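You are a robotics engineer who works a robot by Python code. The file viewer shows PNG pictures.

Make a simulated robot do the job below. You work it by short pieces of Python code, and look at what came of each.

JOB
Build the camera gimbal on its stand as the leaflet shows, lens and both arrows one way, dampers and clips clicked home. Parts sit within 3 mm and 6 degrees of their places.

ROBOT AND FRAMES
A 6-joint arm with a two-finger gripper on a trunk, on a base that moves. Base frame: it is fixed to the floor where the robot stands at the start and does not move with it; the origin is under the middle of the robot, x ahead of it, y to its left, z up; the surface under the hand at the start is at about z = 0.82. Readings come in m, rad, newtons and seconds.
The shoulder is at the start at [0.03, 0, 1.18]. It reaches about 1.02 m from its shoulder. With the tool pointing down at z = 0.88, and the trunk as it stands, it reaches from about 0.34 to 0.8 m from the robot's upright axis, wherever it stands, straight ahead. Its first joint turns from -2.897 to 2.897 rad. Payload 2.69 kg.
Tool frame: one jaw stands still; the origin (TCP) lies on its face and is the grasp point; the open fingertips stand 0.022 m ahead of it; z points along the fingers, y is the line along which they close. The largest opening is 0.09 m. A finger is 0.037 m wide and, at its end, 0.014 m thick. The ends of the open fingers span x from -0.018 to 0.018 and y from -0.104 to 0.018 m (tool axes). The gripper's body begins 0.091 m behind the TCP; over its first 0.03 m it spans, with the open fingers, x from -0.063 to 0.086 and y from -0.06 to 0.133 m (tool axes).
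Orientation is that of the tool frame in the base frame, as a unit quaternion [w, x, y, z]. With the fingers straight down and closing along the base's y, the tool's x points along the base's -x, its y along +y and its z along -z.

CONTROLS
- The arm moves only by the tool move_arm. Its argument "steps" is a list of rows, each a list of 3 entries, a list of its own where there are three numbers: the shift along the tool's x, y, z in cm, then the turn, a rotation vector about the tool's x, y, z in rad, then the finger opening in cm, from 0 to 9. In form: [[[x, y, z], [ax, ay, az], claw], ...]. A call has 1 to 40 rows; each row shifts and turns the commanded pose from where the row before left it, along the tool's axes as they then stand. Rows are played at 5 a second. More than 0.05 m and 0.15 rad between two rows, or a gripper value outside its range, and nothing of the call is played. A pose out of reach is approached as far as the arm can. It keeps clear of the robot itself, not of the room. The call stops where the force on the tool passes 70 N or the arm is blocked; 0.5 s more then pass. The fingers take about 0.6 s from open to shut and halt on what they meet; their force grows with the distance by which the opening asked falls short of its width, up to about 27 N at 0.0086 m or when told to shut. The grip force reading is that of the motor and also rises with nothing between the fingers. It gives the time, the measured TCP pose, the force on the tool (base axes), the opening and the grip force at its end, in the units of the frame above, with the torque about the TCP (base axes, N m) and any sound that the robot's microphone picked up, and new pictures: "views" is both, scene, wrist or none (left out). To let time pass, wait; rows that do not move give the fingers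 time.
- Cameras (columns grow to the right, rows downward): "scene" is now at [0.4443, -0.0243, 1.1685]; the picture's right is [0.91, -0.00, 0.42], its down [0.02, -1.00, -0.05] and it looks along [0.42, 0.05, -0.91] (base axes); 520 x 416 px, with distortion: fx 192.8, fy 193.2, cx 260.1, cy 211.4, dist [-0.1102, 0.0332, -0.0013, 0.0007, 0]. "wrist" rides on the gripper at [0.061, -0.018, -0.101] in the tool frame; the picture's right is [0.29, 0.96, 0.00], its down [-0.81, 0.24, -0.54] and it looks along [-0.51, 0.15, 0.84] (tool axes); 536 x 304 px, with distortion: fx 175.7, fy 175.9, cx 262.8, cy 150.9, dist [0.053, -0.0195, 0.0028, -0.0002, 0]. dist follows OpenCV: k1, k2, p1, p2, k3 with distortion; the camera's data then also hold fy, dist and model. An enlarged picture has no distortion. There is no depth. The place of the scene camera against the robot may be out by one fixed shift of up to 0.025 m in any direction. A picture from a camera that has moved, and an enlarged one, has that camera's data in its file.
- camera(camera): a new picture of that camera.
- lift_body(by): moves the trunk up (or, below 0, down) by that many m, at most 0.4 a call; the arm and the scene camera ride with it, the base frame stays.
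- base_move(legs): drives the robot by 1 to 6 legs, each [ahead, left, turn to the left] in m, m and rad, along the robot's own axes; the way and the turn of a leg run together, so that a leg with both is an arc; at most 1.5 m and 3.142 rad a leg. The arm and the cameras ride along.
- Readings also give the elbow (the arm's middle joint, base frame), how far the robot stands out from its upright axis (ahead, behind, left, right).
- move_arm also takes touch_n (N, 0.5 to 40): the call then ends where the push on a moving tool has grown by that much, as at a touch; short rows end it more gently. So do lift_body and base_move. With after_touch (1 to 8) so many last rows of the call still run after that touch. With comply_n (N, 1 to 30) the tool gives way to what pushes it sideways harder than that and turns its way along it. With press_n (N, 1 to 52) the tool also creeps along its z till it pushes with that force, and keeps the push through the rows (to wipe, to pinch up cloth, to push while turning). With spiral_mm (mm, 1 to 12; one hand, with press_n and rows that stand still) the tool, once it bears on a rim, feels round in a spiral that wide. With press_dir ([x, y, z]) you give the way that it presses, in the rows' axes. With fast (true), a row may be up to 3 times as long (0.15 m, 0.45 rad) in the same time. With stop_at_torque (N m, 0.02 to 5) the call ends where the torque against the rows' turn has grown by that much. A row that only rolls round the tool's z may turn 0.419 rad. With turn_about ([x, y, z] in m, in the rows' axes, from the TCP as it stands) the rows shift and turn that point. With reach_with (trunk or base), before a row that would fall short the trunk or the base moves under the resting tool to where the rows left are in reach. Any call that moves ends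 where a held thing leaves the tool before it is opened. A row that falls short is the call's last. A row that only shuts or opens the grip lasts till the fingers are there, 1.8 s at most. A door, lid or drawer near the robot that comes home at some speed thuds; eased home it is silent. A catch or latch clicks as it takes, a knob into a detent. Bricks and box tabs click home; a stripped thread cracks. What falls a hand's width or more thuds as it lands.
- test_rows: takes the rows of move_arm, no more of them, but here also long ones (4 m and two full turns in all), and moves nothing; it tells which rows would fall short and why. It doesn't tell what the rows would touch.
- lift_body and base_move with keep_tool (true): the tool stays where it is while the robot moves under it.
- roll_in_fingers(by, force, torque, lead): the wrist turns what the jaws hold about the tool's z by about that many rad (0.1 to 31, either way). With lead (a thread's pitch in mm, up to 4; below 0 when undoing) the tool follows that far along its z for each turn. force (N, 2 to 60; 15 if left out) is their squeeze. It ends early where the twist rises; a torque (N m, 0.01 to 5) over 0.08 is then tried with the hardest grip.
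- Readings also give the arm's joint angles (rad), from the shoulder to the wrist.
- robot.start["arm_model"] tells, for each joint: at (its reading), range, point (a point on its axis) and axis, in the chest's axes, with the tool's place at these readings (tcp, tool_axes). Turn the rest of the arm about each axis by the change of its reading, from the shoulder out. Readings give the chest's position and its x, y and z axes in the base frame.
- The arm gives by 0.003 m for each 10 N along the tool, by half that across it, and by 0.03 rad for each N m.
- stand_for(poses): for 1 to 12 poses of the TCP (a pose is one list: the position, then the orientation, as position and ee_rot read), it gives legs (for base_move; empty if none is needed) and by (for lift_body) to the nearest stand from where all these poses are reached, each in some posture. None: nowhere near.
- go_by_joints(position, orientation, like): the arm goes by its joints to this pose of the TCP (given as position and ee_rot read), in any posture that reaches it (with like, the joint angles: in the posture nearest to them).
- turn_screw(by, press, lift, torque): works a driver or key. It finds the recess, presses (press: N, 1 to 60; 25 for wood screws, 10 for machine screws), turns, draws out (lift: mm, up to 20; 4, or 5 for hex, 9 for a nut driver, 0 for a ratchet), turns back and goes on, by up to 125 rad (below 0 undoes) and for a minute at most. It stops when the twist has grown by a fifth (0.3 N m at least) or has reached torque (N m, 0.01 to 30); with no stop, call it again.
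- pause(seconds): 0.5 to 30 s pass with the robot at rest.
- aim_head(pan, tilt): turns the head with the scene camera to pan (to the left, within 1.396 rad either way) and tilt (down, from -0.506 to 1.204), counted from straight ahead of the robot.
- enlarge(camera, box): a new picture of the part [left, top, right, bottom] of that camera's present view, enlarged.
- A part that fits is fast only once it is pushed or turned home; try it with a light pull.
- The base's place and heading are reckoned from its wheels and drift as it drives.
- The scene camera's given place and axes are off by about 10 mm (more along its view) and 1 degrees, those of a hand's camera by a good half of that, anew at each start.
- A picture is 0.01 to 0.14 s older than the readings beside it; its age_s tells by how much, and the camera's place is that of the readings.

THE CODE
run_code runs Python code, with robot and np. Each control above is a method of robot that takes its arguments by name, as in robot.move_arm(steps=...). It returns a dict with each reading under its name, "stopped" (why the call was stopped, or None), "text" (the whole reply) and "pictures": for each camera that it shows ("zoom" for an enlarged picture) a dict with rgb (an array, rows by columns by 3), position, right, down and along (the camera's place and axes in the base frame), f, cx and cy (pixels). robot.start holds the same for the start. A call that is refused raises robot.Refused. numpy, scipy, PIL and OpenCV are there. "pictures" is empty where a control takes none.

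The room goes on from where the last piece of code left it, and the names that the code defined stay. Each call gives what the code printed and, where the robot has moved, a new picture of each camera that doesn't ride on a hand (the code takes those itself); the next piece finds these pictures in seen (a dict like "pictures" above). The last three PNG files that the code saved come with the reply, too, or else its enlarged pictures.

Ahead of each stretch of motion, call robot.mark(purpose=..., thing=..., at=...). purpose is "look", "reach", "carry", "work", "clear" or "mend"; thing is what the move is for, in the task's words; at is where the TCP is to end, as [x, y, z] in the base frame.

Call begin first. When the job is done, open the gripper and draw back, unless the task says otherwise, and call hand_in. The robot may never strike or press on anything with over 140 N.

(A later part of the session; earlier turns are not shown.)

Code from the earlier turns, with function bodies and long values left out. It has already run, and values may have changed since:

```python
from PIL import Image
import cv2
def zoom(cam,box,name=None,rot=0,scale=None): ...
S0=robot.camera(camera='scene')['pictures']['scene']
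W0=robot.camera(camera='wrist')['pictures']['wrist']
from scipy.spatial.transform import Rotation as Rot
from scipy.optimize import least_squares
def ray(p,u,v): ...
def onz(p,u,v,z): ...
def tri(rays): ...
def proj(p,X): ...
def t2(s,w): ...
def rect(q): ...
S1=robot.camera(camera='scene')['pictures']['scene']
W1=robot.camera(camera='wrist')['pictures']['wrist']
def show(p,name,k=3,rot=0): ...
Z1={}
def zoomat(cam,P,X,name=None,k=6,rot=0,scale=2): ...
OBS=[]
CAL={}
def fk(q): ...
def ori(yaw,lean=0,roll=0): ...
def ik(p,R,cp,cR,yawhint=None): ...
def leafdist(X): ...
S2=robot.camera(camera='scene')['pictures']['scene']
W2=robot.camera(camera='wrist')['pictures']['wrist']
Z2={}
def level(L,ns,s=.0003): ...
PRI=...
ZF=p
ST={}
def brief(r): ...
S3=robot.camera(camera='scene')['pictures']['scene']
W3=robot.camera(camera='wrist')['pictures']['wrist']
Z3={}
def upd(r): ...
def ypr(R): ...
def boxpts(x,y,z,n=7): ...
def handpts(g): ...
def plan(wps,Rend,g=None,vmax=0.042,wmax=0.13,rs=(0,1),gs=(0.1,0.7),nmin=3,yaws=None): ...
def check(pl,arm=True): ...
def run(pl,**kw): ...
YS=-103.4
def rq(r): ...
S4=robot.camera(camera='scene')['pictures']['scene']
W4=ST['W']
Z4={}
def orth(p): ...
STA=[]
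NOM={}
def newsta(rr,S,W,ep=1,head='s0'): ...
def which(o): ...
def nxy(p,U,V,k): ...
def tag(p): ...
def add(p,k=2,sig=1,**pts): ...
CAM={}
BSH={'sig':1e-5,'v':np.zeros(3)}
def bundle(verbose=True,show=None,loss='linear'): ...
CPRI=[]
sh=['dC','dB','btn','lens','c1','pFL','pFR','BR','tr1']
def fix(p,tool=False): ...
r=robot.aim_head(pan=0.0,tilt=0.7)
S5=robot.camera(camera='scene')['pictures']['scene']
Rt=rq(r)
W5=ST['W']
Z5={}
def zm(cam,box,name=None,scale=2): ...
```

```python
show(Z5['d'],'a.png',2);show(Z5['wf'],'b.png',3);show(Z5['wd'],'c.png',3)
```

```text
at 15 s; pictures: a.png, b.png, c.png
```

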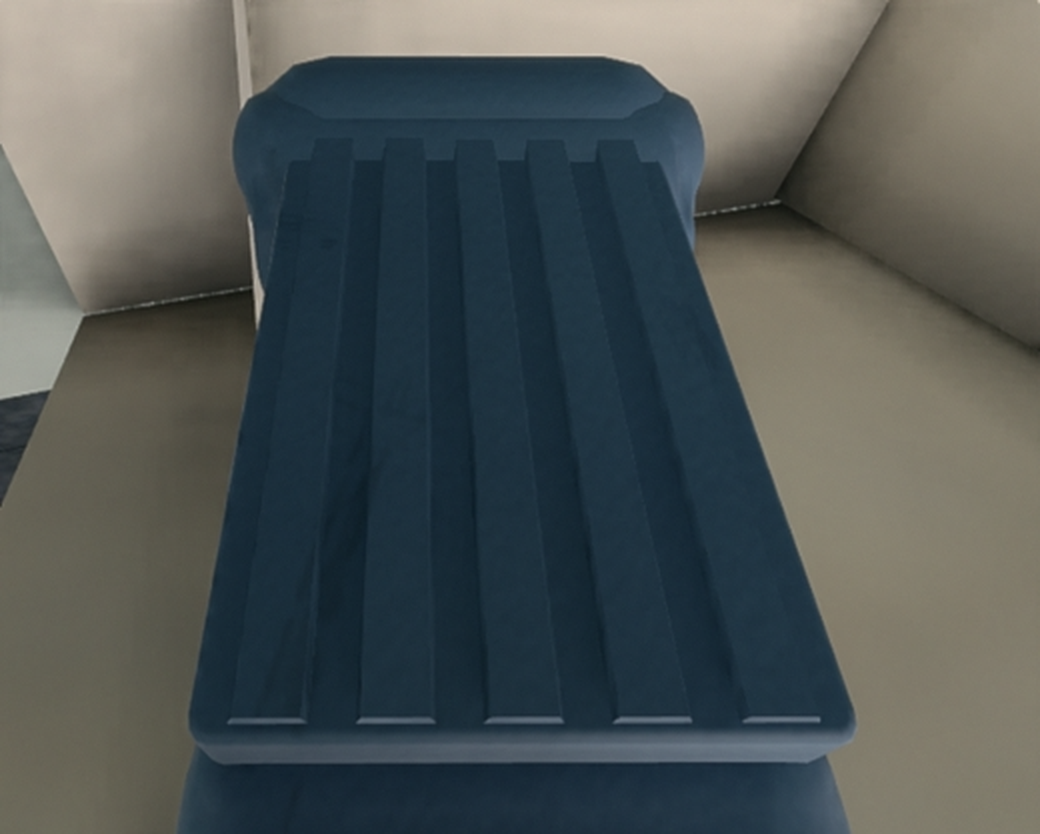

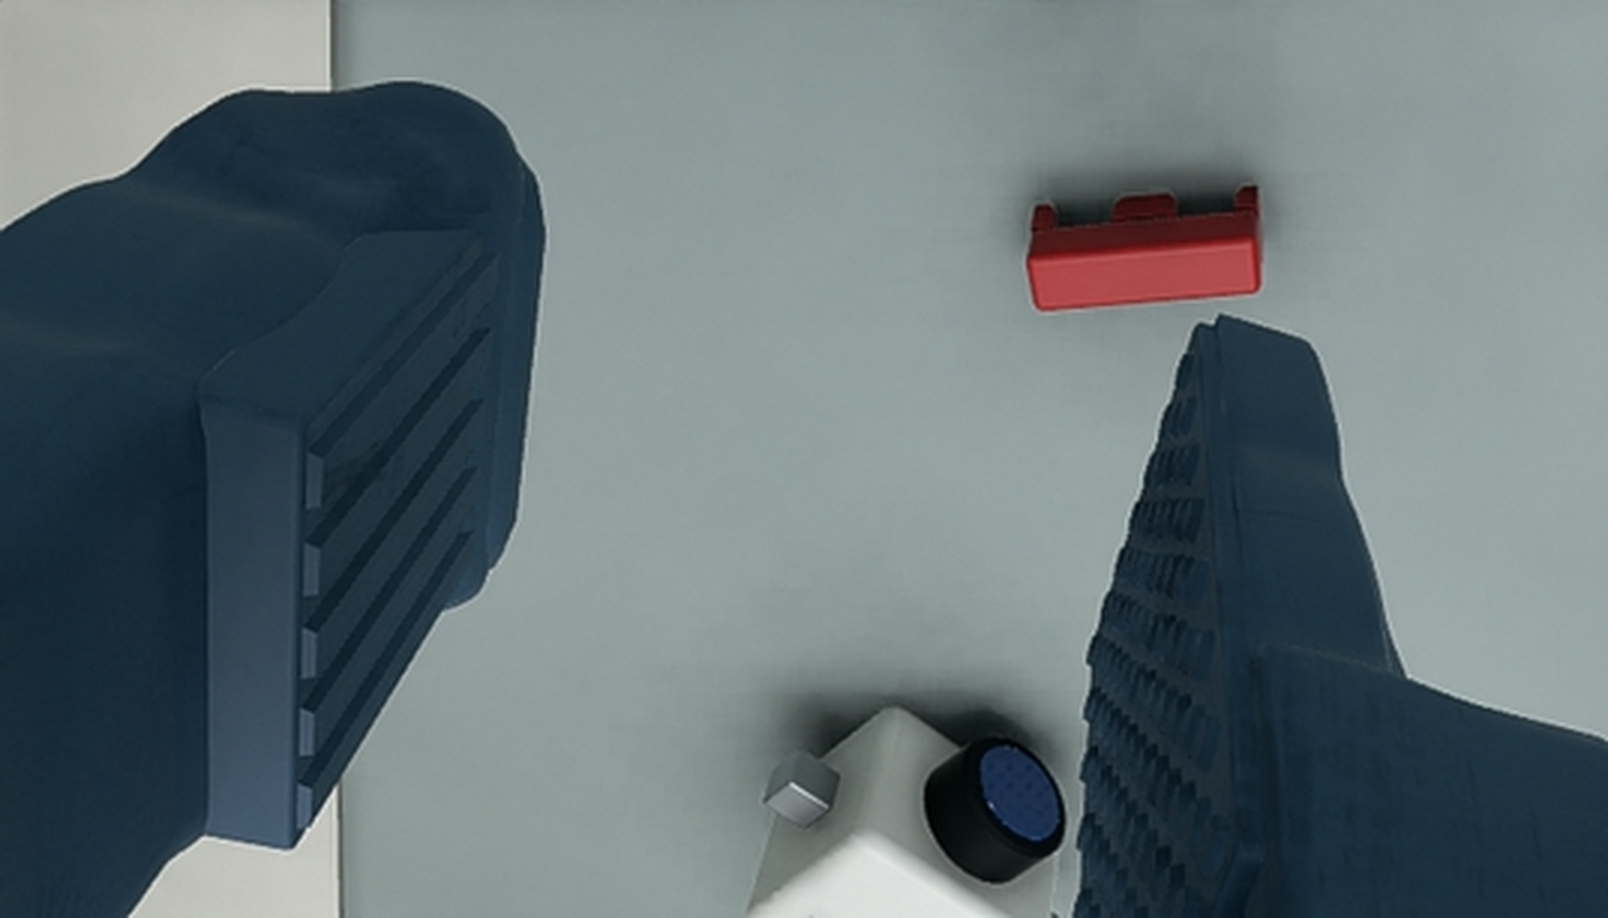

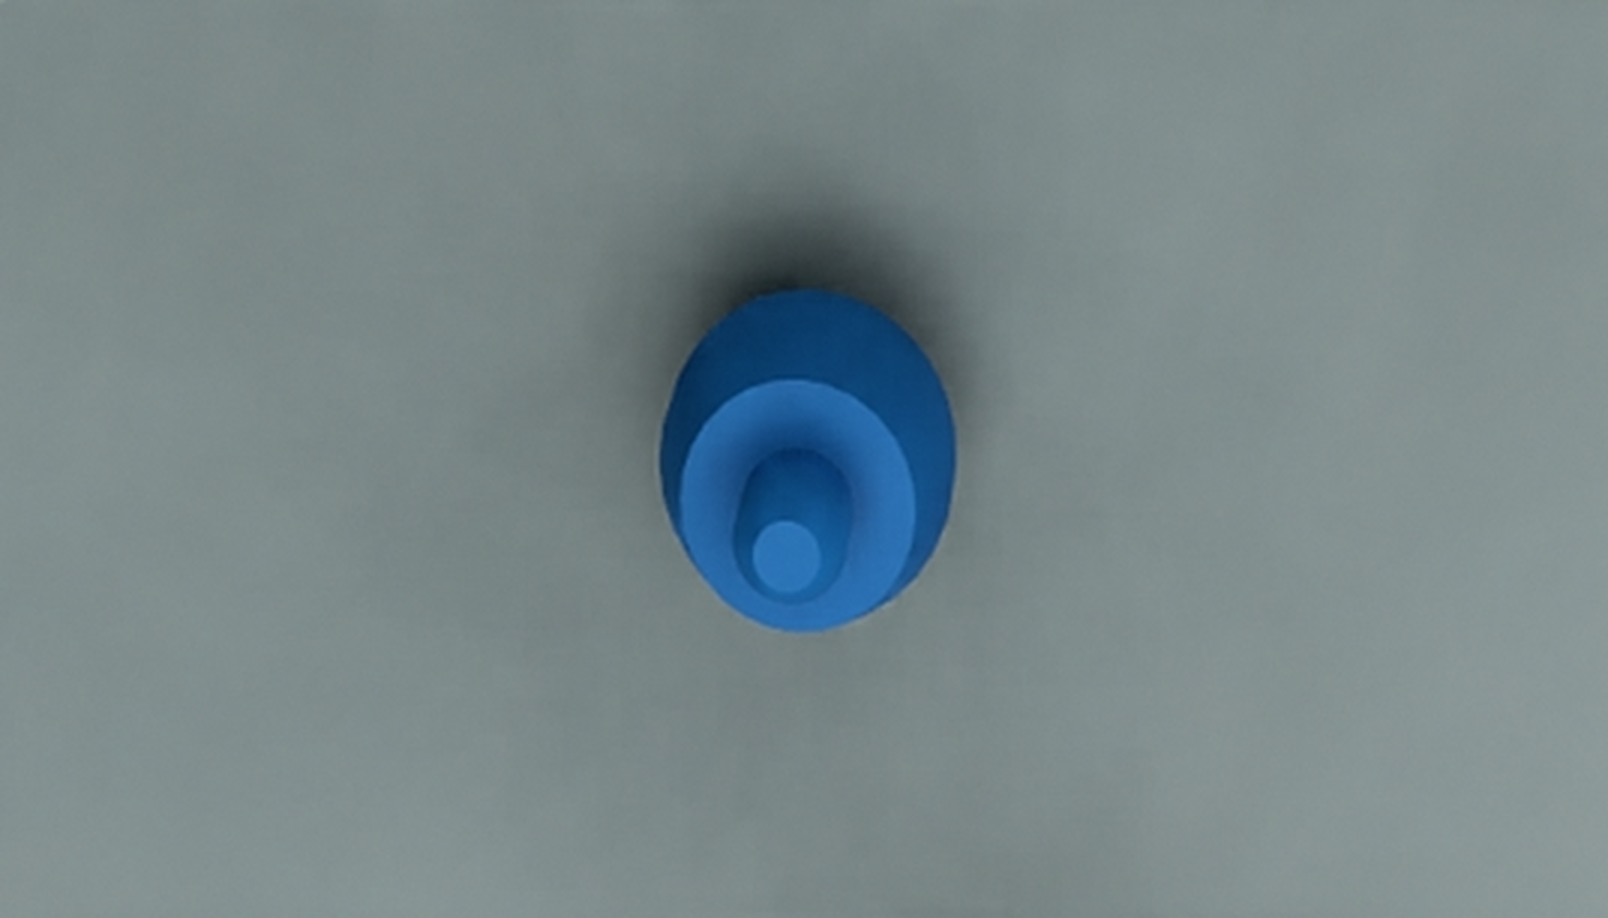

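```python
add(Z5['a'],sig=1.5,boltBR=(349,135),boltFR=(751,642),plBR=(314,410),plFR=(617,694),plFL=(120,784),pBR=(253,505),pFR=(500,703),pFL=(117,769))
add(Z5['b'],dC=(254,482),dCs=(246,472))
add(Z5['c'],sig=2,btn=(689,546),lens=(477,150),tr1=(322,656))
add(Z5['d'],sig=2,g1=(231,717),g3=(488,716),g3b=(560,716),g5=(820,716),e2=(385,139),e3=(456,139),e5=(598,140))
add(Z5['wf'],3,1.5,g1=(322,457),g3=(316,632),g3b=(315,674),g5=(311,822),e2=(490,329),e3=(483,400),e5=(470,532),lens=(1018,795),tr1=(780,785),c1=(1145,275))
add(Z5['wd'],3,1,dC=(786,556),dCs=(798,506))
def camoff(c,C): return NOM[c][1].T@(C[c][0]-NOM[c][0]),Rot.from_matrix(NOM[c][1].T@C[c][1]).as_rotvec()
def samemount(C):
    out=[]
    for c in C:
        if c not in('w','s0'):
            a,b=camoff('s0',C),camoff(c,C);out+=list((a[0]-b[0])/.001)+list((a[1]-b[1])/.002)+[(C['s0'][2]-C[c][2])/.0003]
    return out
CPRI=[samemount]
bundle(show=sh+['dCs','g1','g3','g3b','g5','e2','e3','e5'])
L=CAL['L'];s=STA[5]
for n in ['g1','g3','g3b','g5','e2','e3','e5','dC']: print(n,(s['Rf'].T@(L[n]-s['pf'])*1000).round(1))
def onplane(p,U,V,k,n,d0):
    o,d=ray(p,(U+.5)/k-.5,(V+.5)/k-.5);n=np.array(n,float);return o+d*(d0-o@n)/(d@n)
P=fix(Z5['wf'],True)
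for uv in [(1198,323),(1188,358),(1088,660),(1235,850)]: print('fixed pad',uv,(onplane(P,*uv,3,[0,1,0],0)*1000).round(1),(onplane(P,*uv,3,[0,0,1],0.022)*1000).round(1))
P=fix(S5,True);print(P['position'])
for uv in [(622,44),(1090,45)]: print('fixed pad s',(onplane(P,*uv,3,[0,0,1],0.022)*1000).round(1))
P=fix(Z5['wd'])
for z,a,b in [(L['dC'][2],(752,556),(820,556)),(L['dCs'][2],(680,500),(915,512)),(L['dCs'][2]-.009,(659,460),(957,460)),(L['dCs'][2]+.005,(734,530),(851,530))]:
    print('dia',np.linalg.norm(onplane(P,*a,3,[0,0,1],z)-onplane(P,*b,3,[0,0,1],z)))
```

```text
rms 0.417 cost 158.6 8
s0 [ -8.   -6.5  24.2 -21.1   2.7  -5.1   0.2] sd [0.8 0.6 1.4 1.4 1.2 2.2 1.6] [-0.0618  0.1152 -0.0223]
s1 [  2.5 -22.5  14.  -20.1   3.5  -4.5   0.3] sd [0.6 0.6 1.3 1.5 1.8 2.1 1.6] [ 0.0032  0.0032 -0.0336]
w [-5.2  1.3  0.  -1.3  4.7  4.8  3. ] sd [0.9 0.8 4.7 1.1 1.7 2.1 2. ] [ 0.056  -0.017  -0.1012]
shift [-0.0101  0.0026 -0.0059] drift [ 0.0014 -0.0009 -0.0001 -0.0003  0.0007  0.0021] last stations [[-0.2, -0.0, 0.4, 0.3, 0.2, 0.5], [-0.0, -0.1, 0.0, 0.1, -0.2, -0.3], [-0.0, 0.0, -0.2, 0.1, 0.4, -0.8]]
BR [ 0.3206 -0.1948  0.8208] [1.  1.  4.9]
btn [ 0.6401 -0.168   0.8594] [0.8 0.7 4.8]
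c1 [ 0.6984 -0.0289  0.8344] [0.7 0.6 4.8]
dB [ 0.6235 -0.3251  0.8469] [1.  1.  4.8]
dC [0.6894 0.0307 0.847 ] [0.7 0.6 4.8]
dCs [0.6897 0.0309 0.8377] [0.7 0.7 4.9]
e2 [0.6592 0.0412 0.9719] [0.8 0.7 4.8]
e3 [0.6579 0.0362 0.9729] [0.8 0.7 4.8]
e5 [0.6555 0.0263 0.9751] [0.8 0.7 4.8]
g1 [0.6632 0.0521 1.0016] [0.8 0.7 4.7]
g3 [0.6609 0.0424 1.0038] [0.8 0.7 4.7]
g3b [0.6603 0.0397 1.0043] [0.8 0.7 4.7]
g5 [0.6581 0.0299 1.0065] [0.8 0.7 4.7]
lens [ 0.6792 -0.1436  0.8388] [0.8 0.8 4.8]
pFL [0.5525 0.3237 0.8687] [1.1 0.9 4.8]
pFR [0.5347 0.2502 0.8687] [1.  0.8 4.8]
tr1 [ 0.6326 -0.1421  0.8417] [0.8 0.7 4.8]
g1 [ 11.8 -46.5 -23.8]
g3 [  1.5 -46.4 -23.8]
g3b [ -1.3 -46.4 -23.7]
g5 [-11.6 -46.3 -23.8]
e2 [  6.7 -47.9   7.7]
e3 [  1.4 -48.    7.8]
e5 [ -9.  -48.1   7.8]
dC [ 29.5 -16.4 130.6]
fixed pad (1198, 323) [13.6  0.  29. ] [15.8 -0.9 22. ]
fixed pad (1188, 358) [10.8  0.  28.2] [13.  -0.8 22. ]
fixed pad (1088, 660) [-19.4   0.   29.7] [-15.  -1.  22.]
fixed pad (1235, 850) [ 12.9   0.  -40. ] [-30.6  17.2  22. ]
[ 0.0047 -0.0073 -0.0279]
fixed pad s [14.8 -1.5 22. ]
fixed pad s [-15.   -1.3  22. ]
dia 0.004491331358569955
dia 0.015992743502223575
dia 0.020884562404520576
dia 0.007835596510220911
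at 15 s; pictures: none, as the robot has not moved
```

```python
PW=fix(Z5['wf'],True);PS=fix(Z5['d'],True);PF=fix(ZF,True)
def rr(p,U,V,k): return ray(p,(U+.5)/k-.5,(V+.5)/k-.5)
def yz(a,b):
    (o1,d1),(o2,d2)=a,b
    t=np.linalg.solve(np.stack([d1[1:],-d2[1:]],1),o2[1:]-o1[1:]);return (o1+t[0]*d1)*1000
print('tip sil',yz(rr(PW,531,380,3),rr(PS,470,57,2)))
print('crease',yz(rr(PW,505,380,3),rr(PS,470,119,2)))
A=np.array([onplane(PW,*uv,3,[1,0,0],0.0133) for uv in [(300,420),(476,232),(198,390),(360,236)]])*1000
B=np.array([onplane(PF,*uv,3,[1,0,0],0.0133) for uv in [(411,297),(428,186),(334,280),(366,198)]])*1000
print(A,B)
a=A[:,1:];b=B[:,1:];H=(a-a.mean(0)).T@(b-b.mean(0));th=np.arctan2(H[0,1]-H[1,0],H[0,0]+H[1,1]);R2d=lambda t:np.array([[np.cos(t),-np.sin(t)],[np.sin(t),np.cos(t)]])
piv=np.linalg.solve(np.eye(2)-R2d(th),b.mean(0)-R2d(th)@a.mean(0));print(np.degrees(th),piv)
for x in (.02,.025,.03): print('disc',onplane(fix(W5,True),90,728,3,[1,0,0],x)*1000)
prof=np.array([onplane(PW,*uv,3,[1,0,0],0.017) for uv in [(515,150),(490,110),(450,88),(400,81),(330,92),(245,90),(190,120),(130,172)]])*1000;print(prof)
Image.fromarray(ZF['rgb'][25:185,50:180]).resize((780,960),Image.LANCZOS).save('a.png')
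Z5['tip']=zm('wrist',[150,78,240,129],'b.png',3)
im=np.clip(Z5['tip']['rgb'].astype(float)*2.6,0,255).astype(np.uint8);Image.fromarray(im).resize((im.shape[1]*3,im.shape[0]*3),Image.LANCZOS).save('b.png')
```

```text
tip sil [ -0.1124 -47.0747  15.7941]
crease [  2.6578 -47.0276   8.9561]
[[ 13.3    -47.7107 -23.3018]
 [ 13.3    -49.1133   6.8432]
 [ 13.3    -52.6646 -22.9335]
 [ 13.3    -54.1455   1.1269]] [[ 13.3    -75.468  -29.9305]
 [ 13.3    -92.727   -3.0623]
 [ 13.3    -81.785  -30.3481]
 [ 13.3    -93.6167 -10.9924]]
28.95065837410352 [-50.9397 -81.8446]
disc [ 20.     -43.6545 -84.8479]
disc [ 25.     -39.9557 -87.1211]
disc [ 30.     -36.2569 -89.3942]
[[ 17.     -49.0172  13.3979]
 [ 17.     -52.7703  20.026 ]
 [ 17.     -56.2301  22.2461]
 [ 17.     -59.0485  20.6261]
 [ 17.     -61.2279  14.3172]
 [ 17.     -64.7742  10.1479]
 [ 17.     -64.5659   2.418 ]
 [ 17.     -63.0847  -7.6649]]
at 15 s; pictures: a.png, b.png
```

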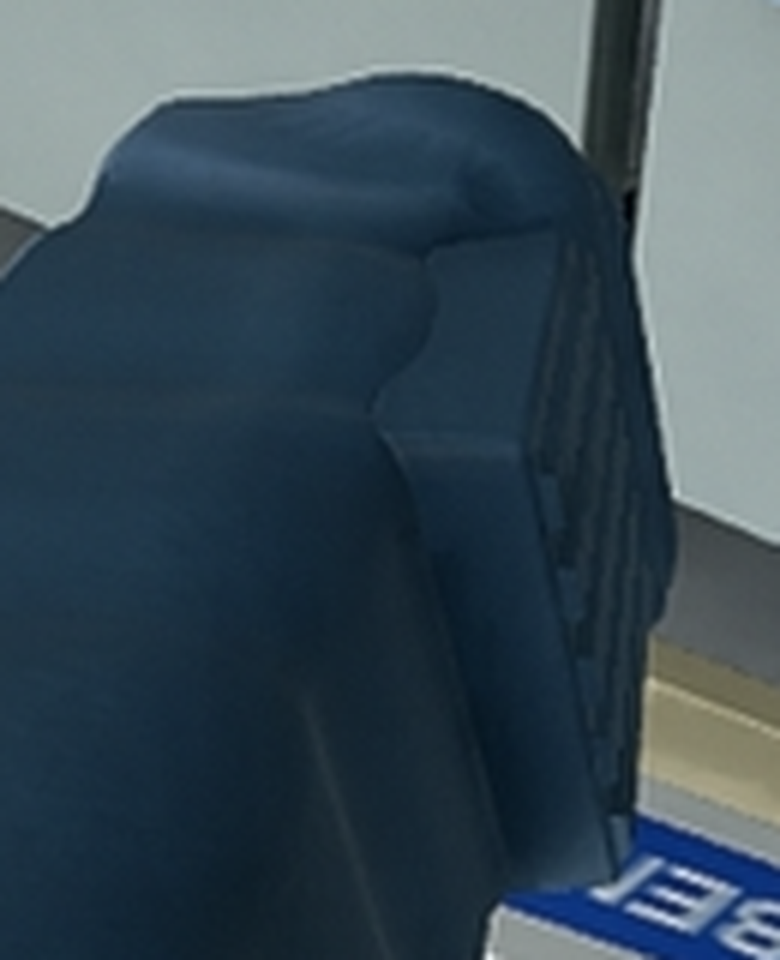

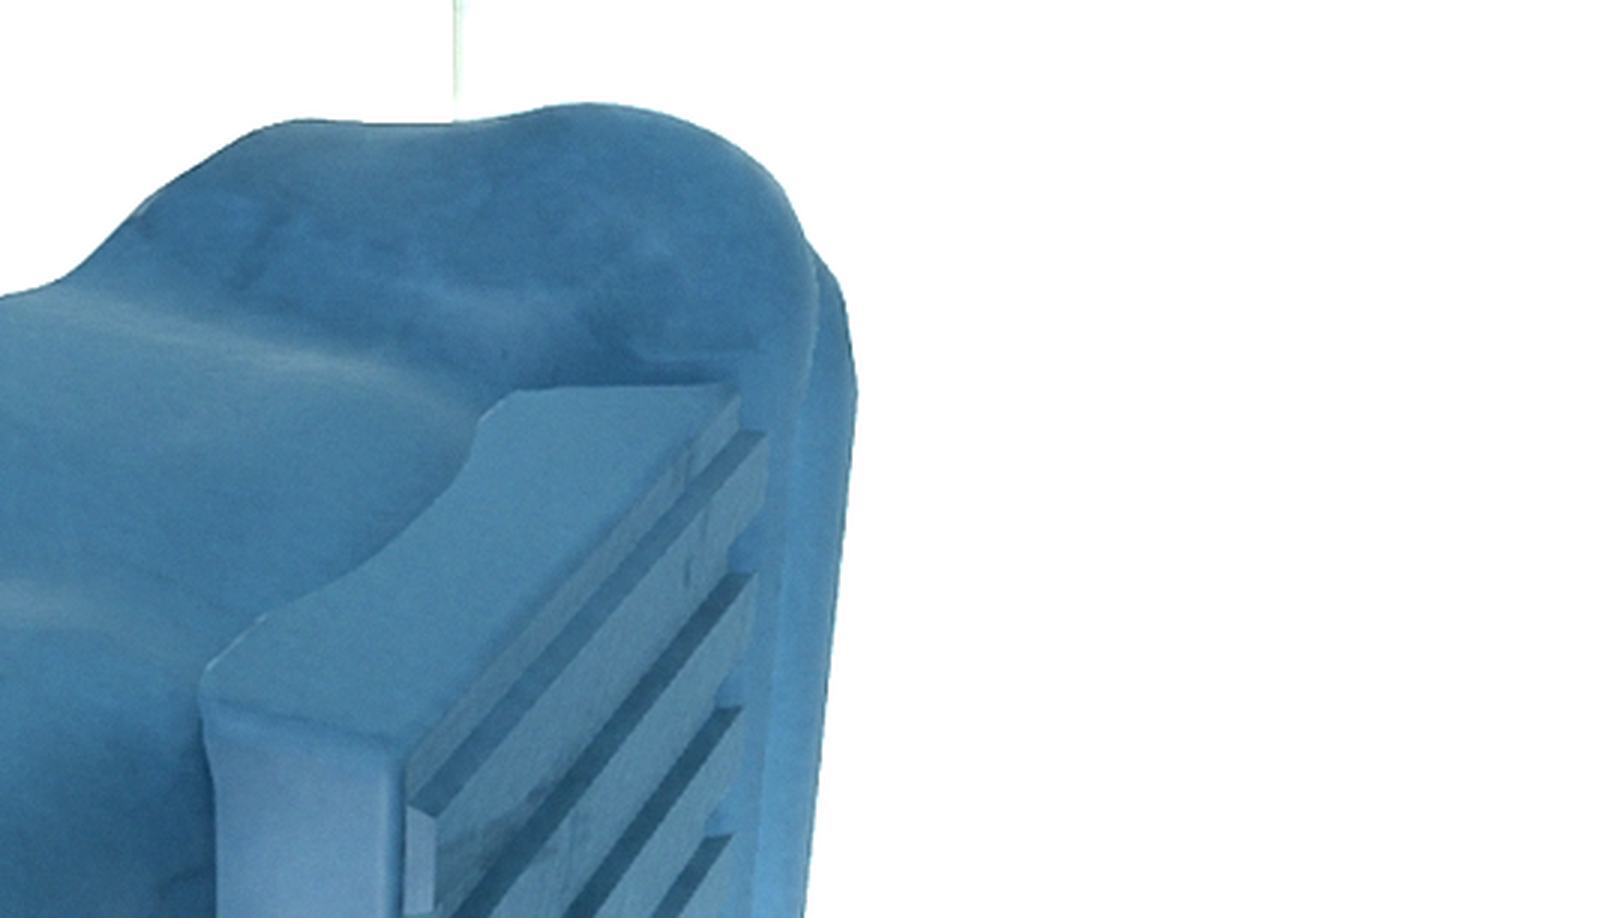

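```python
from scipy.spatial import ConvexHull
def crop(p,X,half,k,gain=1.0):
    u,v=proj(fix(p),X)[0];l=int(u-half);t=int(v-half)
    im=Image.fromarray(np.clip(p['rgb']*gain,0,255).astype(np.uint8)).crop((l,t,l+2*half,t+2*half)).resize((2*half*k,2*half*k),Image.BICUBIC);return im,l,t
def blueness(p):
    a=p['rgb'].astype(float);return (a[...,2]-a[...,0])/(a.sum(-1)/3+10)
def bluecontour(p,X,up=4):
    a=cv2.resize(p['rgb'],None,fx=up,fy=up,interpolation=cv2.INTER_CUBIC).astype(float)
    m=((a[...,2]-a[...,0])/(a.sum(-1)/3+10)>0.6)&(a[...,2]-a[...,0]>45)
    cs,_=cv2.findContours(m.astype(np.uint8),cv2.RETR_EXTERNAL,cv2.CHAIN_APPROX_NONE)
    u=proj(fix(p),X)[0]*up;c=max(cs,key=lambda c:cv2.pointPolygonTest(c,(float(u[0]),float(u[1])),True))[:,0]
    return ((c+.5)/up-.5)[::max(1,len(c)//120)]
TH=np.linspace(0,2*np.pi,48,endpoint=False)
def rings(prof): return np.concatenate([np.c_[r*np.cos(TH),r*np.sin(TH),np.full(48,z)] for r,z in prof])
def sdist(uv,pts):
    e=ConvexHull(uv).equations;return (pts@e[:,:2].T+e[:,2]).max(1)
views=[(Z4['w_cam'],'dB'),(Z4['s_cam'],'dB'),(Z5['wd'],'dC'),(Z5['b'],'dC'),(Z3['yoke'],'dD'),(Z2['dB'],'dB')]
cont=[bluecontour(p,L[n]-[0,0,.018]) for p,n in views]
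def res(x):
    rb,rm,rt,z0,z1,z2,z3,rn,zn=x[:9]/1000;out=[]
    for i,((p,n),c) in enumerate(zip(views,cont)):
        P=fix(p);o=x[9+2*i:11+2*i]
        a=proj(P,L[n]+rings([(rb,z0),(rm,z1),(rm,z2),(rt,z3)]))+o;b=proj(P,L[n]+rings([(rn,z3),(rn,zn),(.00225,0)]))+o
        out+=list(np.minimum(sdist(a,c),sdist(b,c)))+list(o)
    return out
f=least_squares(res,np.r_[8,10.4,8,-29,-22,-16,-9.3,3.9,-3,np.zeros(12)]);print(f.x.round(2),np.std(f.fun))
ims=[crop(Z4['s_cam'],L['dB']-[0,0,.015],50,8,1.3)[0],crop(Z4['w_cam'],L['dB']-[0,0,.015],40,10,1.6)[0]]
o=Image.new('RGB',(1600,800));o.paste(ims[0],(0,0));o.paste(ims[1],(800,0));o.save('a.png')
```

```text
[  7.4   10.09   7.33 -28.58 -22.04 -16.2   -8.48   4.05  -2.86  -0.32   0.51  -0.46   0.71   0.74  -0.23  -0.87   0.09  -0.02  -0.03   0.52   0.26] 0.43943121399977986
at 15 s; pictures: a.png
```

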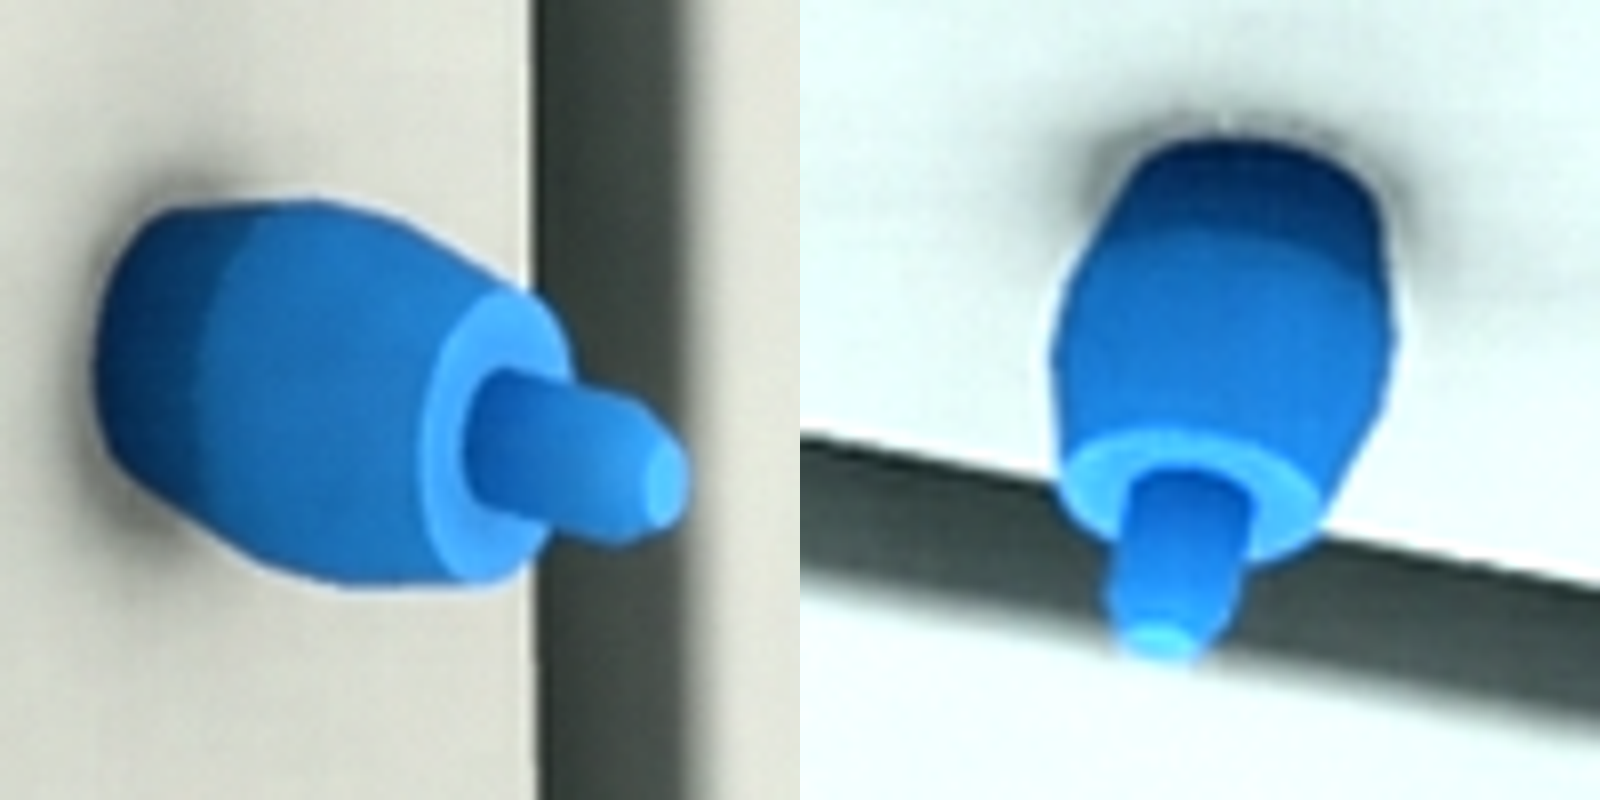

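```python
ST['head']='s1'
def upd(r):
    ST['r']=r
    W=robot.camera(camera='wrist')['pictures']['wrist'];S=robot.camera(camera='scene')['pictures']['scene']
    i=newsta(r,S,W,1,ST['head']);W['st']=S['st']=i;W['c']='w';S['c']=ST['head'];ST['W']=W;ST['S']=S
    ST['p']=STA[i]['pm'];ST['R']=STA[i]['Rm'];return r
def usefit():
    s=STA[-1];ST['p']=s.get('pf',s['pm']);ST['R']=s.get('Rf',s['Rm']);print('TCP fit',ST['p'],ypr(ST['R']).round(2))
def za(cam,X,name=None,k=6,scale=2):
    P=ST['W'] if cam=='wrist' else ST['S']
    u,v=proj(fix(P),X)[0];H,W=P['rgb'].shape[:2];w=W/k;h=H/k
    l=min(max(u-w/2,0),W-w);t=min(max(v-h/2,0),H-h)
    return zm(cam,[round(l),round(t),round(l+w),round(t+h)],name,scale)
def T2W(x): return ST['p']+ST['R']@np.array(x,float)
def W2T(X): return (np.array(X,float)-ST['p'])@ST['R']
usefit();L=CAL['L']
Rg=ori(YS,0);tgt=L['dC']+Rg[:,1]*0.014;tgt[2]=0.873
robot.mark(purpose='reach',thing='first damper',at=[tgt[0],tgt[1],0.842])
pl=plan([tgt],(YS,0),g=3.3,vmax=0.03);check(pl);r=run(pl)
Z6={}
Z6['w']=za('wrist',T2W([0,-.014,.03]),'a.png',k=4);Z6['s']=za('scene',L['dC'],'b.png',k=2.2)
show(ST['W'],'c.png')
print(proj(fix(Z6['w']),L['dC'])*2,proj(fix(Z6['s']),L['dC'])*2)
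```

```text
TCP fit [0.7046 0.0253 0.981 ] [-103.44   12.     -0.15]
rows 6 leaflet gap mm [95 94 94 95 95 96]
forearm 0.147 qmin [ 0.27  0.78  1.69 -0.33  0.48  1.46  0.  ] qmax [0.343 0.969 1.744 0.001 0.632 1.805 0.   ]
every row is in reach
time: 16.1 | position: [0.7042, 0.0281, 0.8717] | ee_rot: [-0.003, 0.784, 0.62, -0.002] | force: [0.3, 0.1, 0.0] | torque: [0.01, 0.0, 0.04] | gripper_width: 0.033 | grip_force: 0.1 | joint angles: [0.342, 0.962, 0.0, 1.705, 0.0, 0.476, 1.461] | joints allow a turn about the tool's z of: [1.571, -4.363]
TCP [0.7041 0.0276 0.8718] [-103.36   -0.04    0.35]
[[522.7433 326.3558]] [[519.3843 419.2108]]
at 16 s; pictures: scene, a.png, b.png, c.png
```

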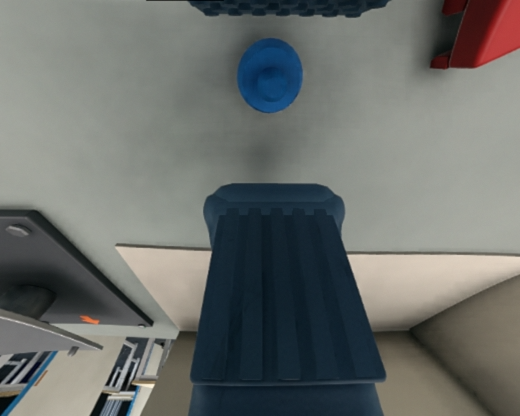

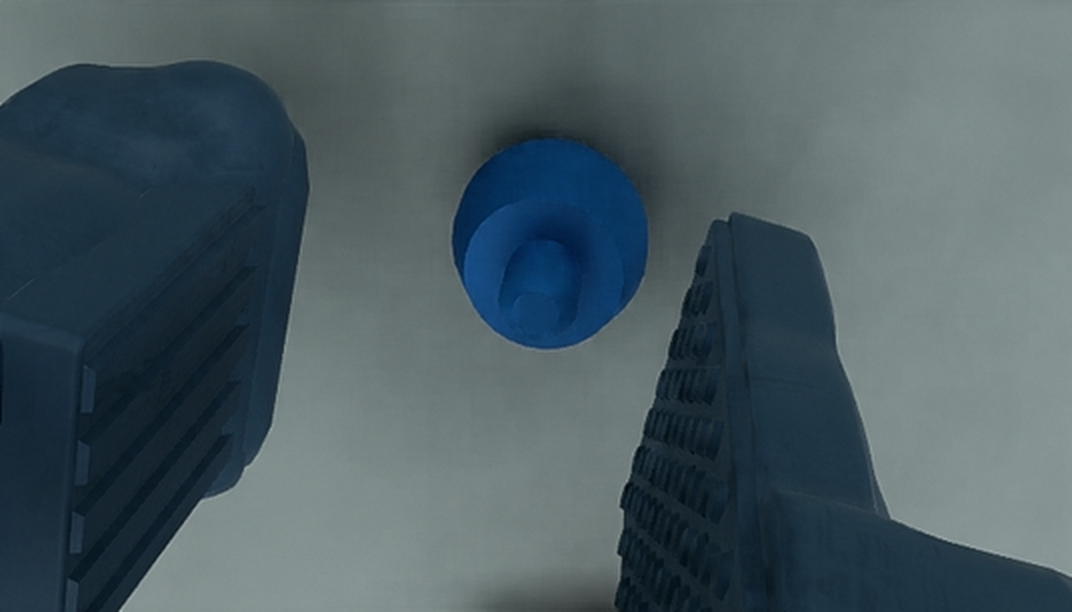

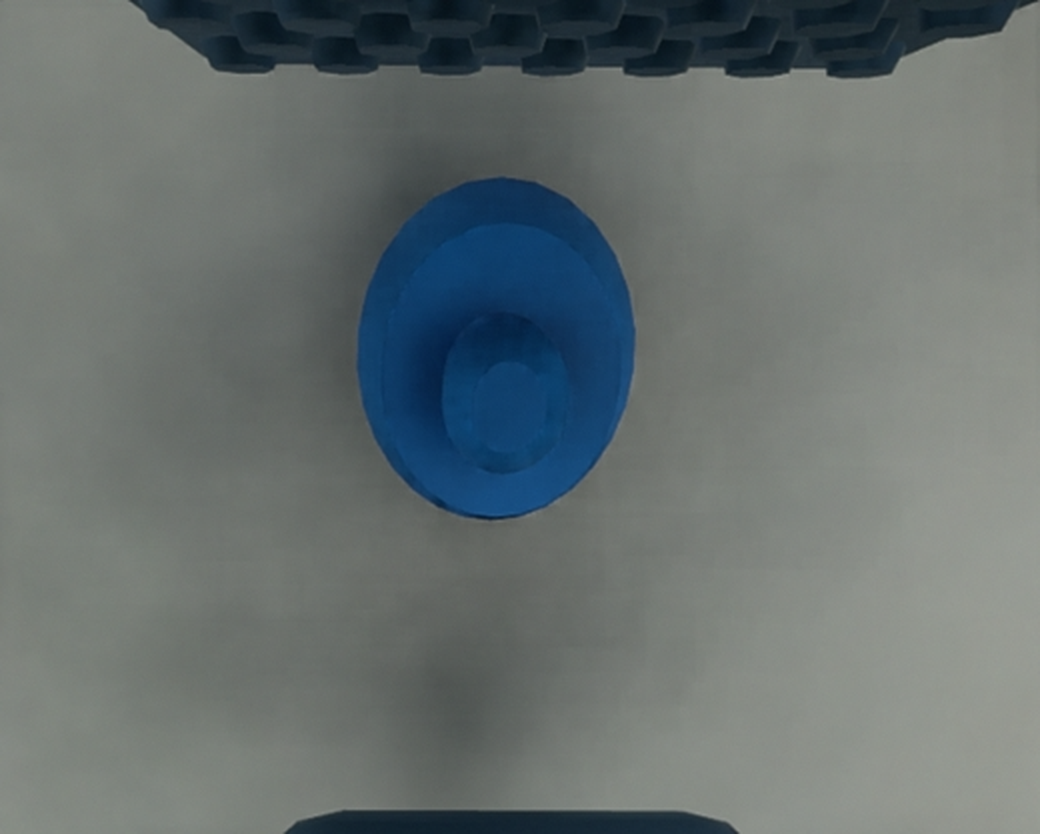

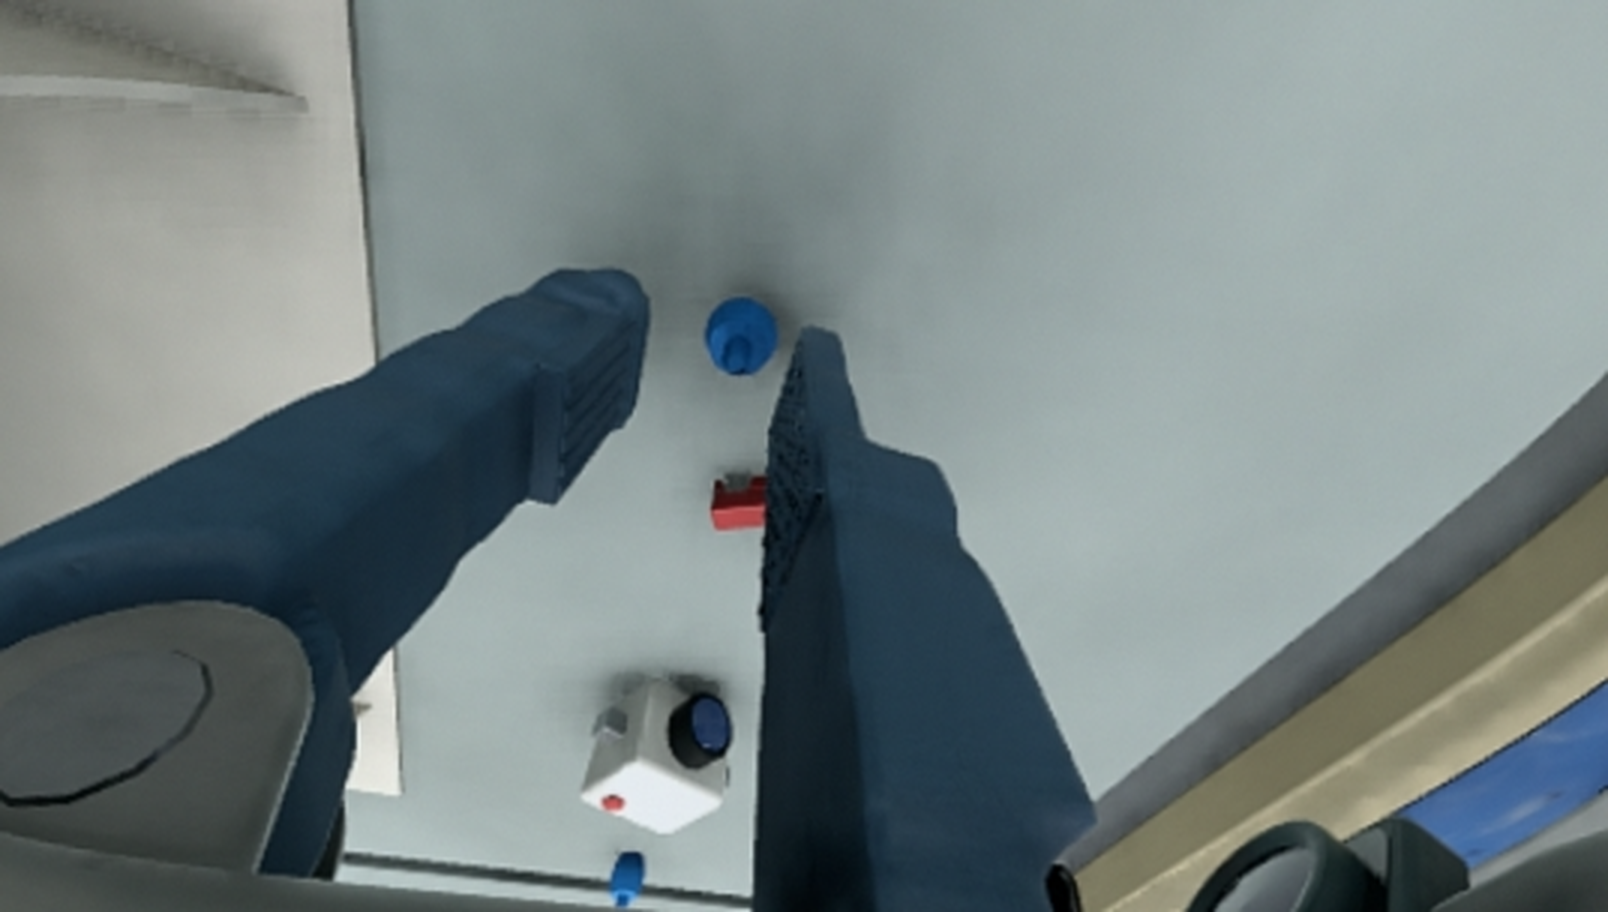

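```python
add(Z6['w'],sig=1.5,dC=(535,313),dCs=(544,273));add(Z6['s'],sig=1.5,dC=(511,407),dCs=(502,368))
bundle(show=['dC','dCs']);usefit();L=CAL['L'];print(W2T(L['dC'])*1000)
Z6['cam']=za('wrist',(L['btn']+L['lens'])/2,'a.png',k=3.2)
Z6['yoke']=za('scene',L['boltBR'],'b.png',k=3)
print(tri([rr(fix(Z6['w'],True),700,247,2),rr(fix(Z6['s'],True),214,70,2)]))
print(yz(rr(fix(Z6['w'],True),657,380,2),rr(fix(Z6['s'],True),555,75,2)))
print(proj(fix(Z6['cam']),[L['btn'],L['lens'],L['tr1'],L['dB']])*2)
```

```text
rms 0.426 cost 169.2 8
s0 [ -8.4  -6.4  24.1 -21.3   2.6  -4.8  -0.1] sd [0.7 0.6 1.2 1.4 1.2 2.2 1.5] [-0.0622  0.1152 -0.0225]
s1 [  2.7 -22.   14.3 -20.6   3.3  -4.3  -0.1] sd [0.5 0.5 1.2 1.3 1.8 2.  1.5] [ 0.0027  0.003  -0.0337]
w [-5.9  1.7 -5.6 -1.1  4.5  4.8  2.8] sd [0.7 0.6 1.7 1.1 1.7 2.1 1.9] [ 0.0551 -0.0166 -0.1068]
shift [-0.0095  0.0031 -0.0005] drift [ 0.0015 -0.0007 -0.0001 -0.0003  0.0007  0.0021] last stations [[0.3, 0.0, -0.1, -0.1, -0.1, -0.4], [0.1, 0.0, -0.1, -0.1, 0.5, -0.7], [-0.4, -0.1, 0.0, 0.3, -0.0, -0.0]]
dC [0.6902 0.0311 0.8525] [0.5 0.5 2.1]
dCs [0.6906 0.031  0.8419] [0.5 0.5 2.3]
TCP fit [0.7036 0.0276 0.8718] [-103.36   -0.04    0.36]
[  0.3162 -13.7158  19.4354]
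(array([ 0.0133, -0.0015,  0.0131]), [0.0001996699176724741, 0.0001996699176724747])
[ 12.7324  -4.8786 -14.8252]
[[426.938  393.7577]
 [633.6441 230.6095]
 [398.4066 232.4591]
 [444.0552 620.6112]]
at 16 s; pictures: a.png, b.png
```

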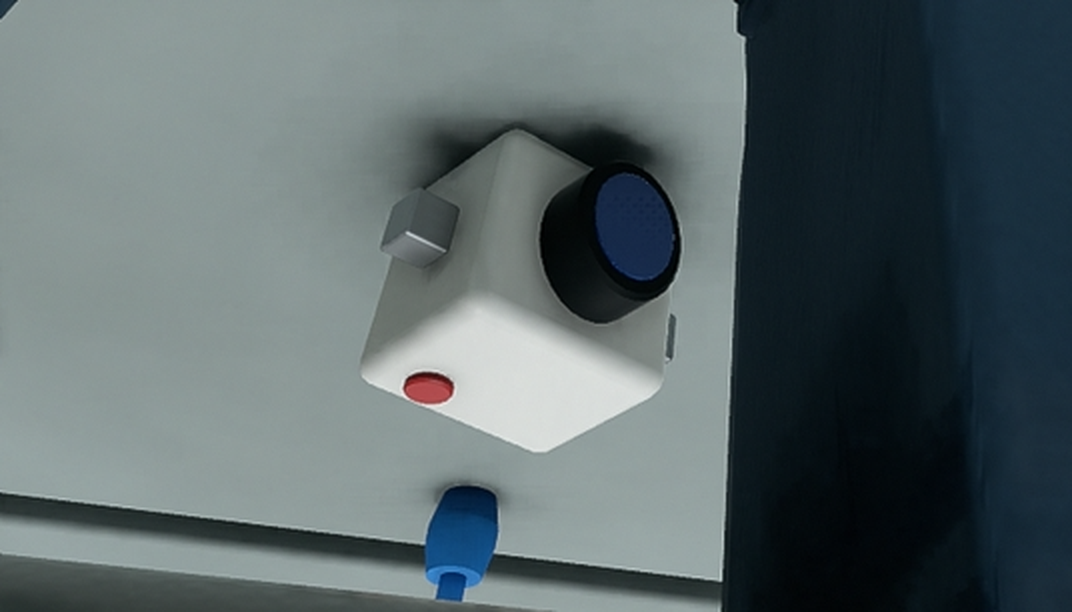

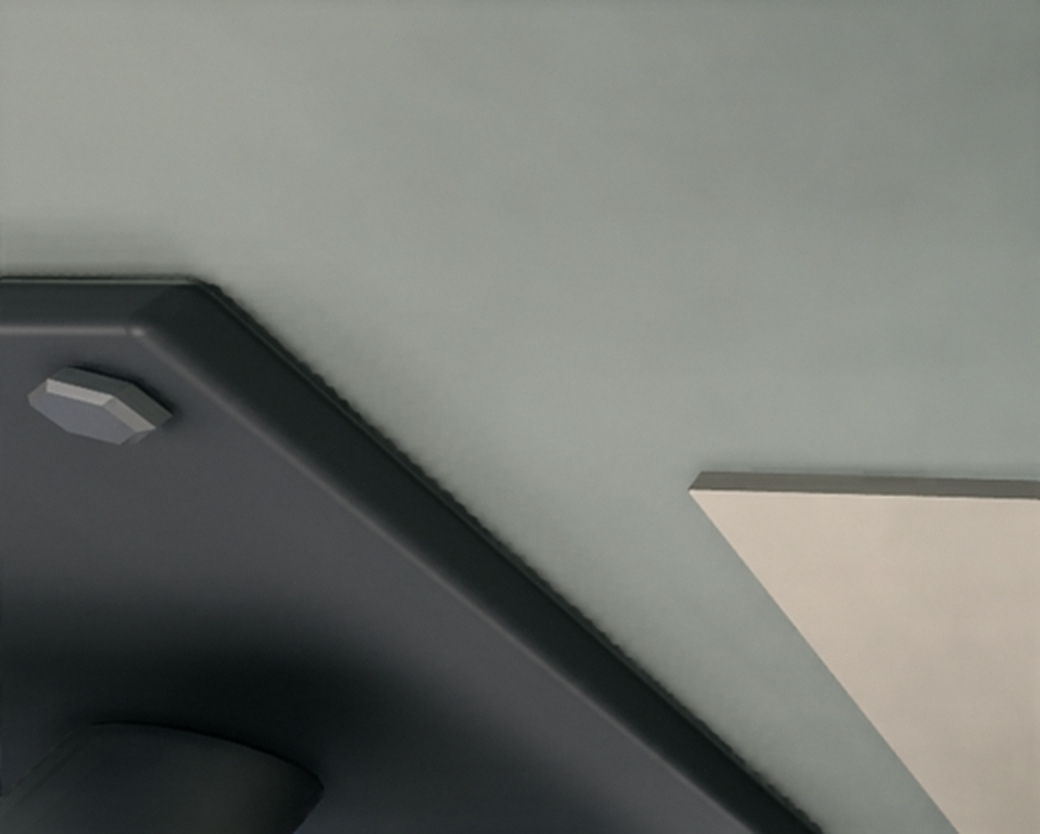

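```python
add(Z6['cam'],sig=1,btn=(428,390),lens=(635,226),tr1=(407,232),tr2=(446,251));add(Z6['yoke'],sig=2,boltBR=(88,418),foot=(689,489));add(Z5['a'],sig=1.5,foot=(693,191))
OBS[:]=[o for o in OBS if not(o['n']=='dCs')]
bundle(show=['dC']);usefit();L=CAL['L'];print(W2T(L['dC'])*1000)
def rowsto(p,ang=None,n=1,g=None,frm=None,w=None):
    p0,Rs=frm if frm is not None else (ST['p'],ST['R']);Re=Rs if ang is None else ori(*ang);g=ST['g'] if g is None else g
    rv=Rot.from_matrix(Rs.T@Re).as_rotvec();w=np.ones(n) if w is None else np.array(w,float);w=w/w.sum();rows=[];R=Rs
    for wi in w:
        rows.append([(R.T@(np.array(p)-p0)*wi*100).tolist(),(rv*wi).tolist(),float(g)]);R=R@Rot.from_rotvec(rv*wi).as_matrix()
    return rows
def vrows(dz,n,R=None,g=None):
    R=ST['R'] if R is None else R;g=ST['g'] if g is None else g
    return [[(R.T@np.array([0,0,dz*100/n])).tolist(),[0,0,0],float(g)] for _ in range(n)]
def still(n,g=None): return [[[0,0,0],[0,0,0],float(ST['g'] if g is None else g)] for _ in range(n)]
tgt=L['dC']+Rg[:,1]*0.012;tgt[2]=0.848
rows=rowsto(tgt,(YS,0),w=[3,3,2,1])+vrows(-0.009,9,Rg)
r=run(rows,touch_n=2.5)
Z7={};Z7['w']=za('wrist',T2W([0,-.012,.01]),'a.png',k=4)
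print(W2T(L['dC'])*1000,proj(fix(Z7['w']),L['dC'])*2)
```

```text
rms 0.432 cost 177.1 8
s0 [ -8.2  -6.3  23.8 -20.9   3.   -4.5   0.1] sd [0.7 0.6 1.2 1.4 1.1 2.2 1.5] [-0.062   0.1153 -0.0228]
s1 [  2.9 -21.7  14.1 -21.2   3.4  -4.7   0.1] sd [0.5 0.5 1.2 1.3 1.8 2.  1.5] [ 0.0029  0.0034 -0.0339]
w [-5.4  1.6 -4.5 -1.6  4.7  5.1  3. ] sd [0.6 0.6 1.6 1.  1.7 2.1 1.9] [ 0.0556 -0.0167 -0.1058]
shift [-0.0096  0.0031 -0.0019] drift [ 0.0017 -0.0006 -0.0001 -0.0002  0.0006  0.002 ] last stations [[0.3, -0.0, -0.3, -0.2, 0.1, -0.5], [0.0, 0.0, -0.3, -0.1, 0.6, -0.9], [-0.4, -0.1, 0.4, 0.2, -0.5, 0.7]]
dC [0.6902 0.0311 0.8509] [0.5 0.5 1.8]
  big tr1 w 4 [2.9523 0.102 ]
TCP fit [0.7036 0.0276 0.8722] [-103.4    -0.01    0.36]
[  0.3817 -13.7289  21.395 ]
time: 19.5 | position: [0.702, 0.0295, 0.8412] | ee_rot: [0.0, 0.784, 0.62, 0.001] | force: [-1.5, -0.6, 1.4] | torque: [-0.02, 0.01, 0.02] | gripper_width: 0.033 | grip_force: 0.1 | joint angles: [0.34, 1.021, 0.0, 1.691, 0.0, 0.424, 1.459] | joints allow a turn about the tool's z of: [1.571, -4.363] | stopped in row 13: the force on the tool changed by as much as was asked; the commanded pose now lies on the row's line, as far along as the tool got
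TCP [0.7018 0.0289 0.8413] [-103.34   -0.05   -0.09]
[ -0.5201 -11.7305  -9.5901] [[517.0898 423.1471]]
at 19 s; pictures: scene, a.png
```

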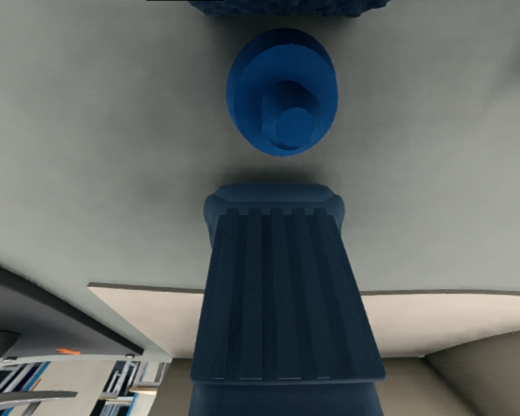

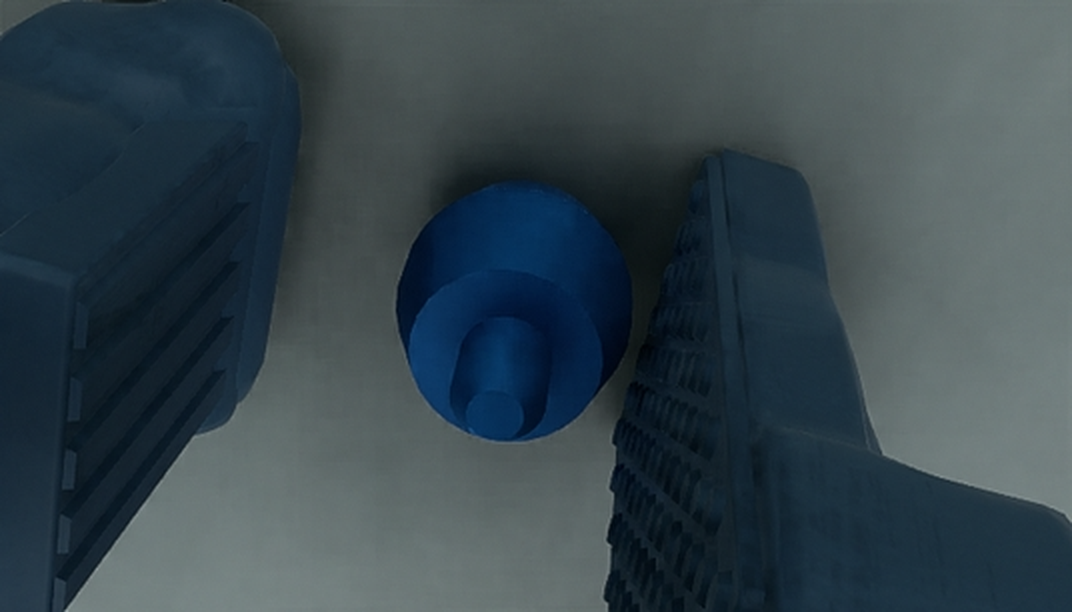

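```python
Z7['s']=za('scene',L['dC']-[0,0,.008],'b.png',k=2.2)
print(tri([rr(fix(Z7['w'],True),494,414,2),ray(fix(ST['S'],True),294.5,126)]))
print(tri([rr(fix(Z6['w'],True),535,313,2),rr(fix(Z6['s'],True),511,407,2)]))
print(STA[-1]['p'],[v[0]-STA[-1]['Rm']@NOM[c][0] for c,v in STA[-1]['cams'].items()])
print(STA[-2]['p'],[v[0]-STA[-2]['Rm']@NOM[c][0] for c,v in STA[-2]['cams'].items()])
for s in STA[2:]:
    rr_=s['r'];print(np.array(rr_['chest axes']).T@fk(np.array(rr_['joint angles']))[0]+rr_['chest position']-s['pm'],rr_['chest position'])
```

```text
(array([-0.0003, -0.0137, -0.0094]), [1.20760401378643e-05, 1.2076040137867652e-05])
(array([ 0.0004, -0.0137,  0.0214]), [5.5178390013659185e-05, 5.5178390013664064e-05])
[0.702  0.0295 0.8412] [array([0.7013, 0.0284, 0.8414]), array([0.702 , 0.0289, 0.8414])]
[0.7042 0.0281 0.8717] [array([0.7045, 0.0273, 0.8717]), array([0.7035, 0.0279, 0.8719])]
[-0.0028  0.0014  0.0025] [0.1451, 0.2183, 1.3993]
[-0.0028  0.0012  0.0006] [0.1443, 0.2175, 1.2278]
[-0.0015  0.0015  0.0023] [0.1465, 0.2175, 1.2285]
[-0.0023  0.0013  0.0018] [0.1465, 0.2175, 1.2285]
[-0.001  -0.0006  0.0029] [0.1476, 0.2155, 1.2286]
[-0.     -0.0001  0.0032] [0.1473, 0.2157, 1.2286]
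at 19 s; pictures: b.png
```

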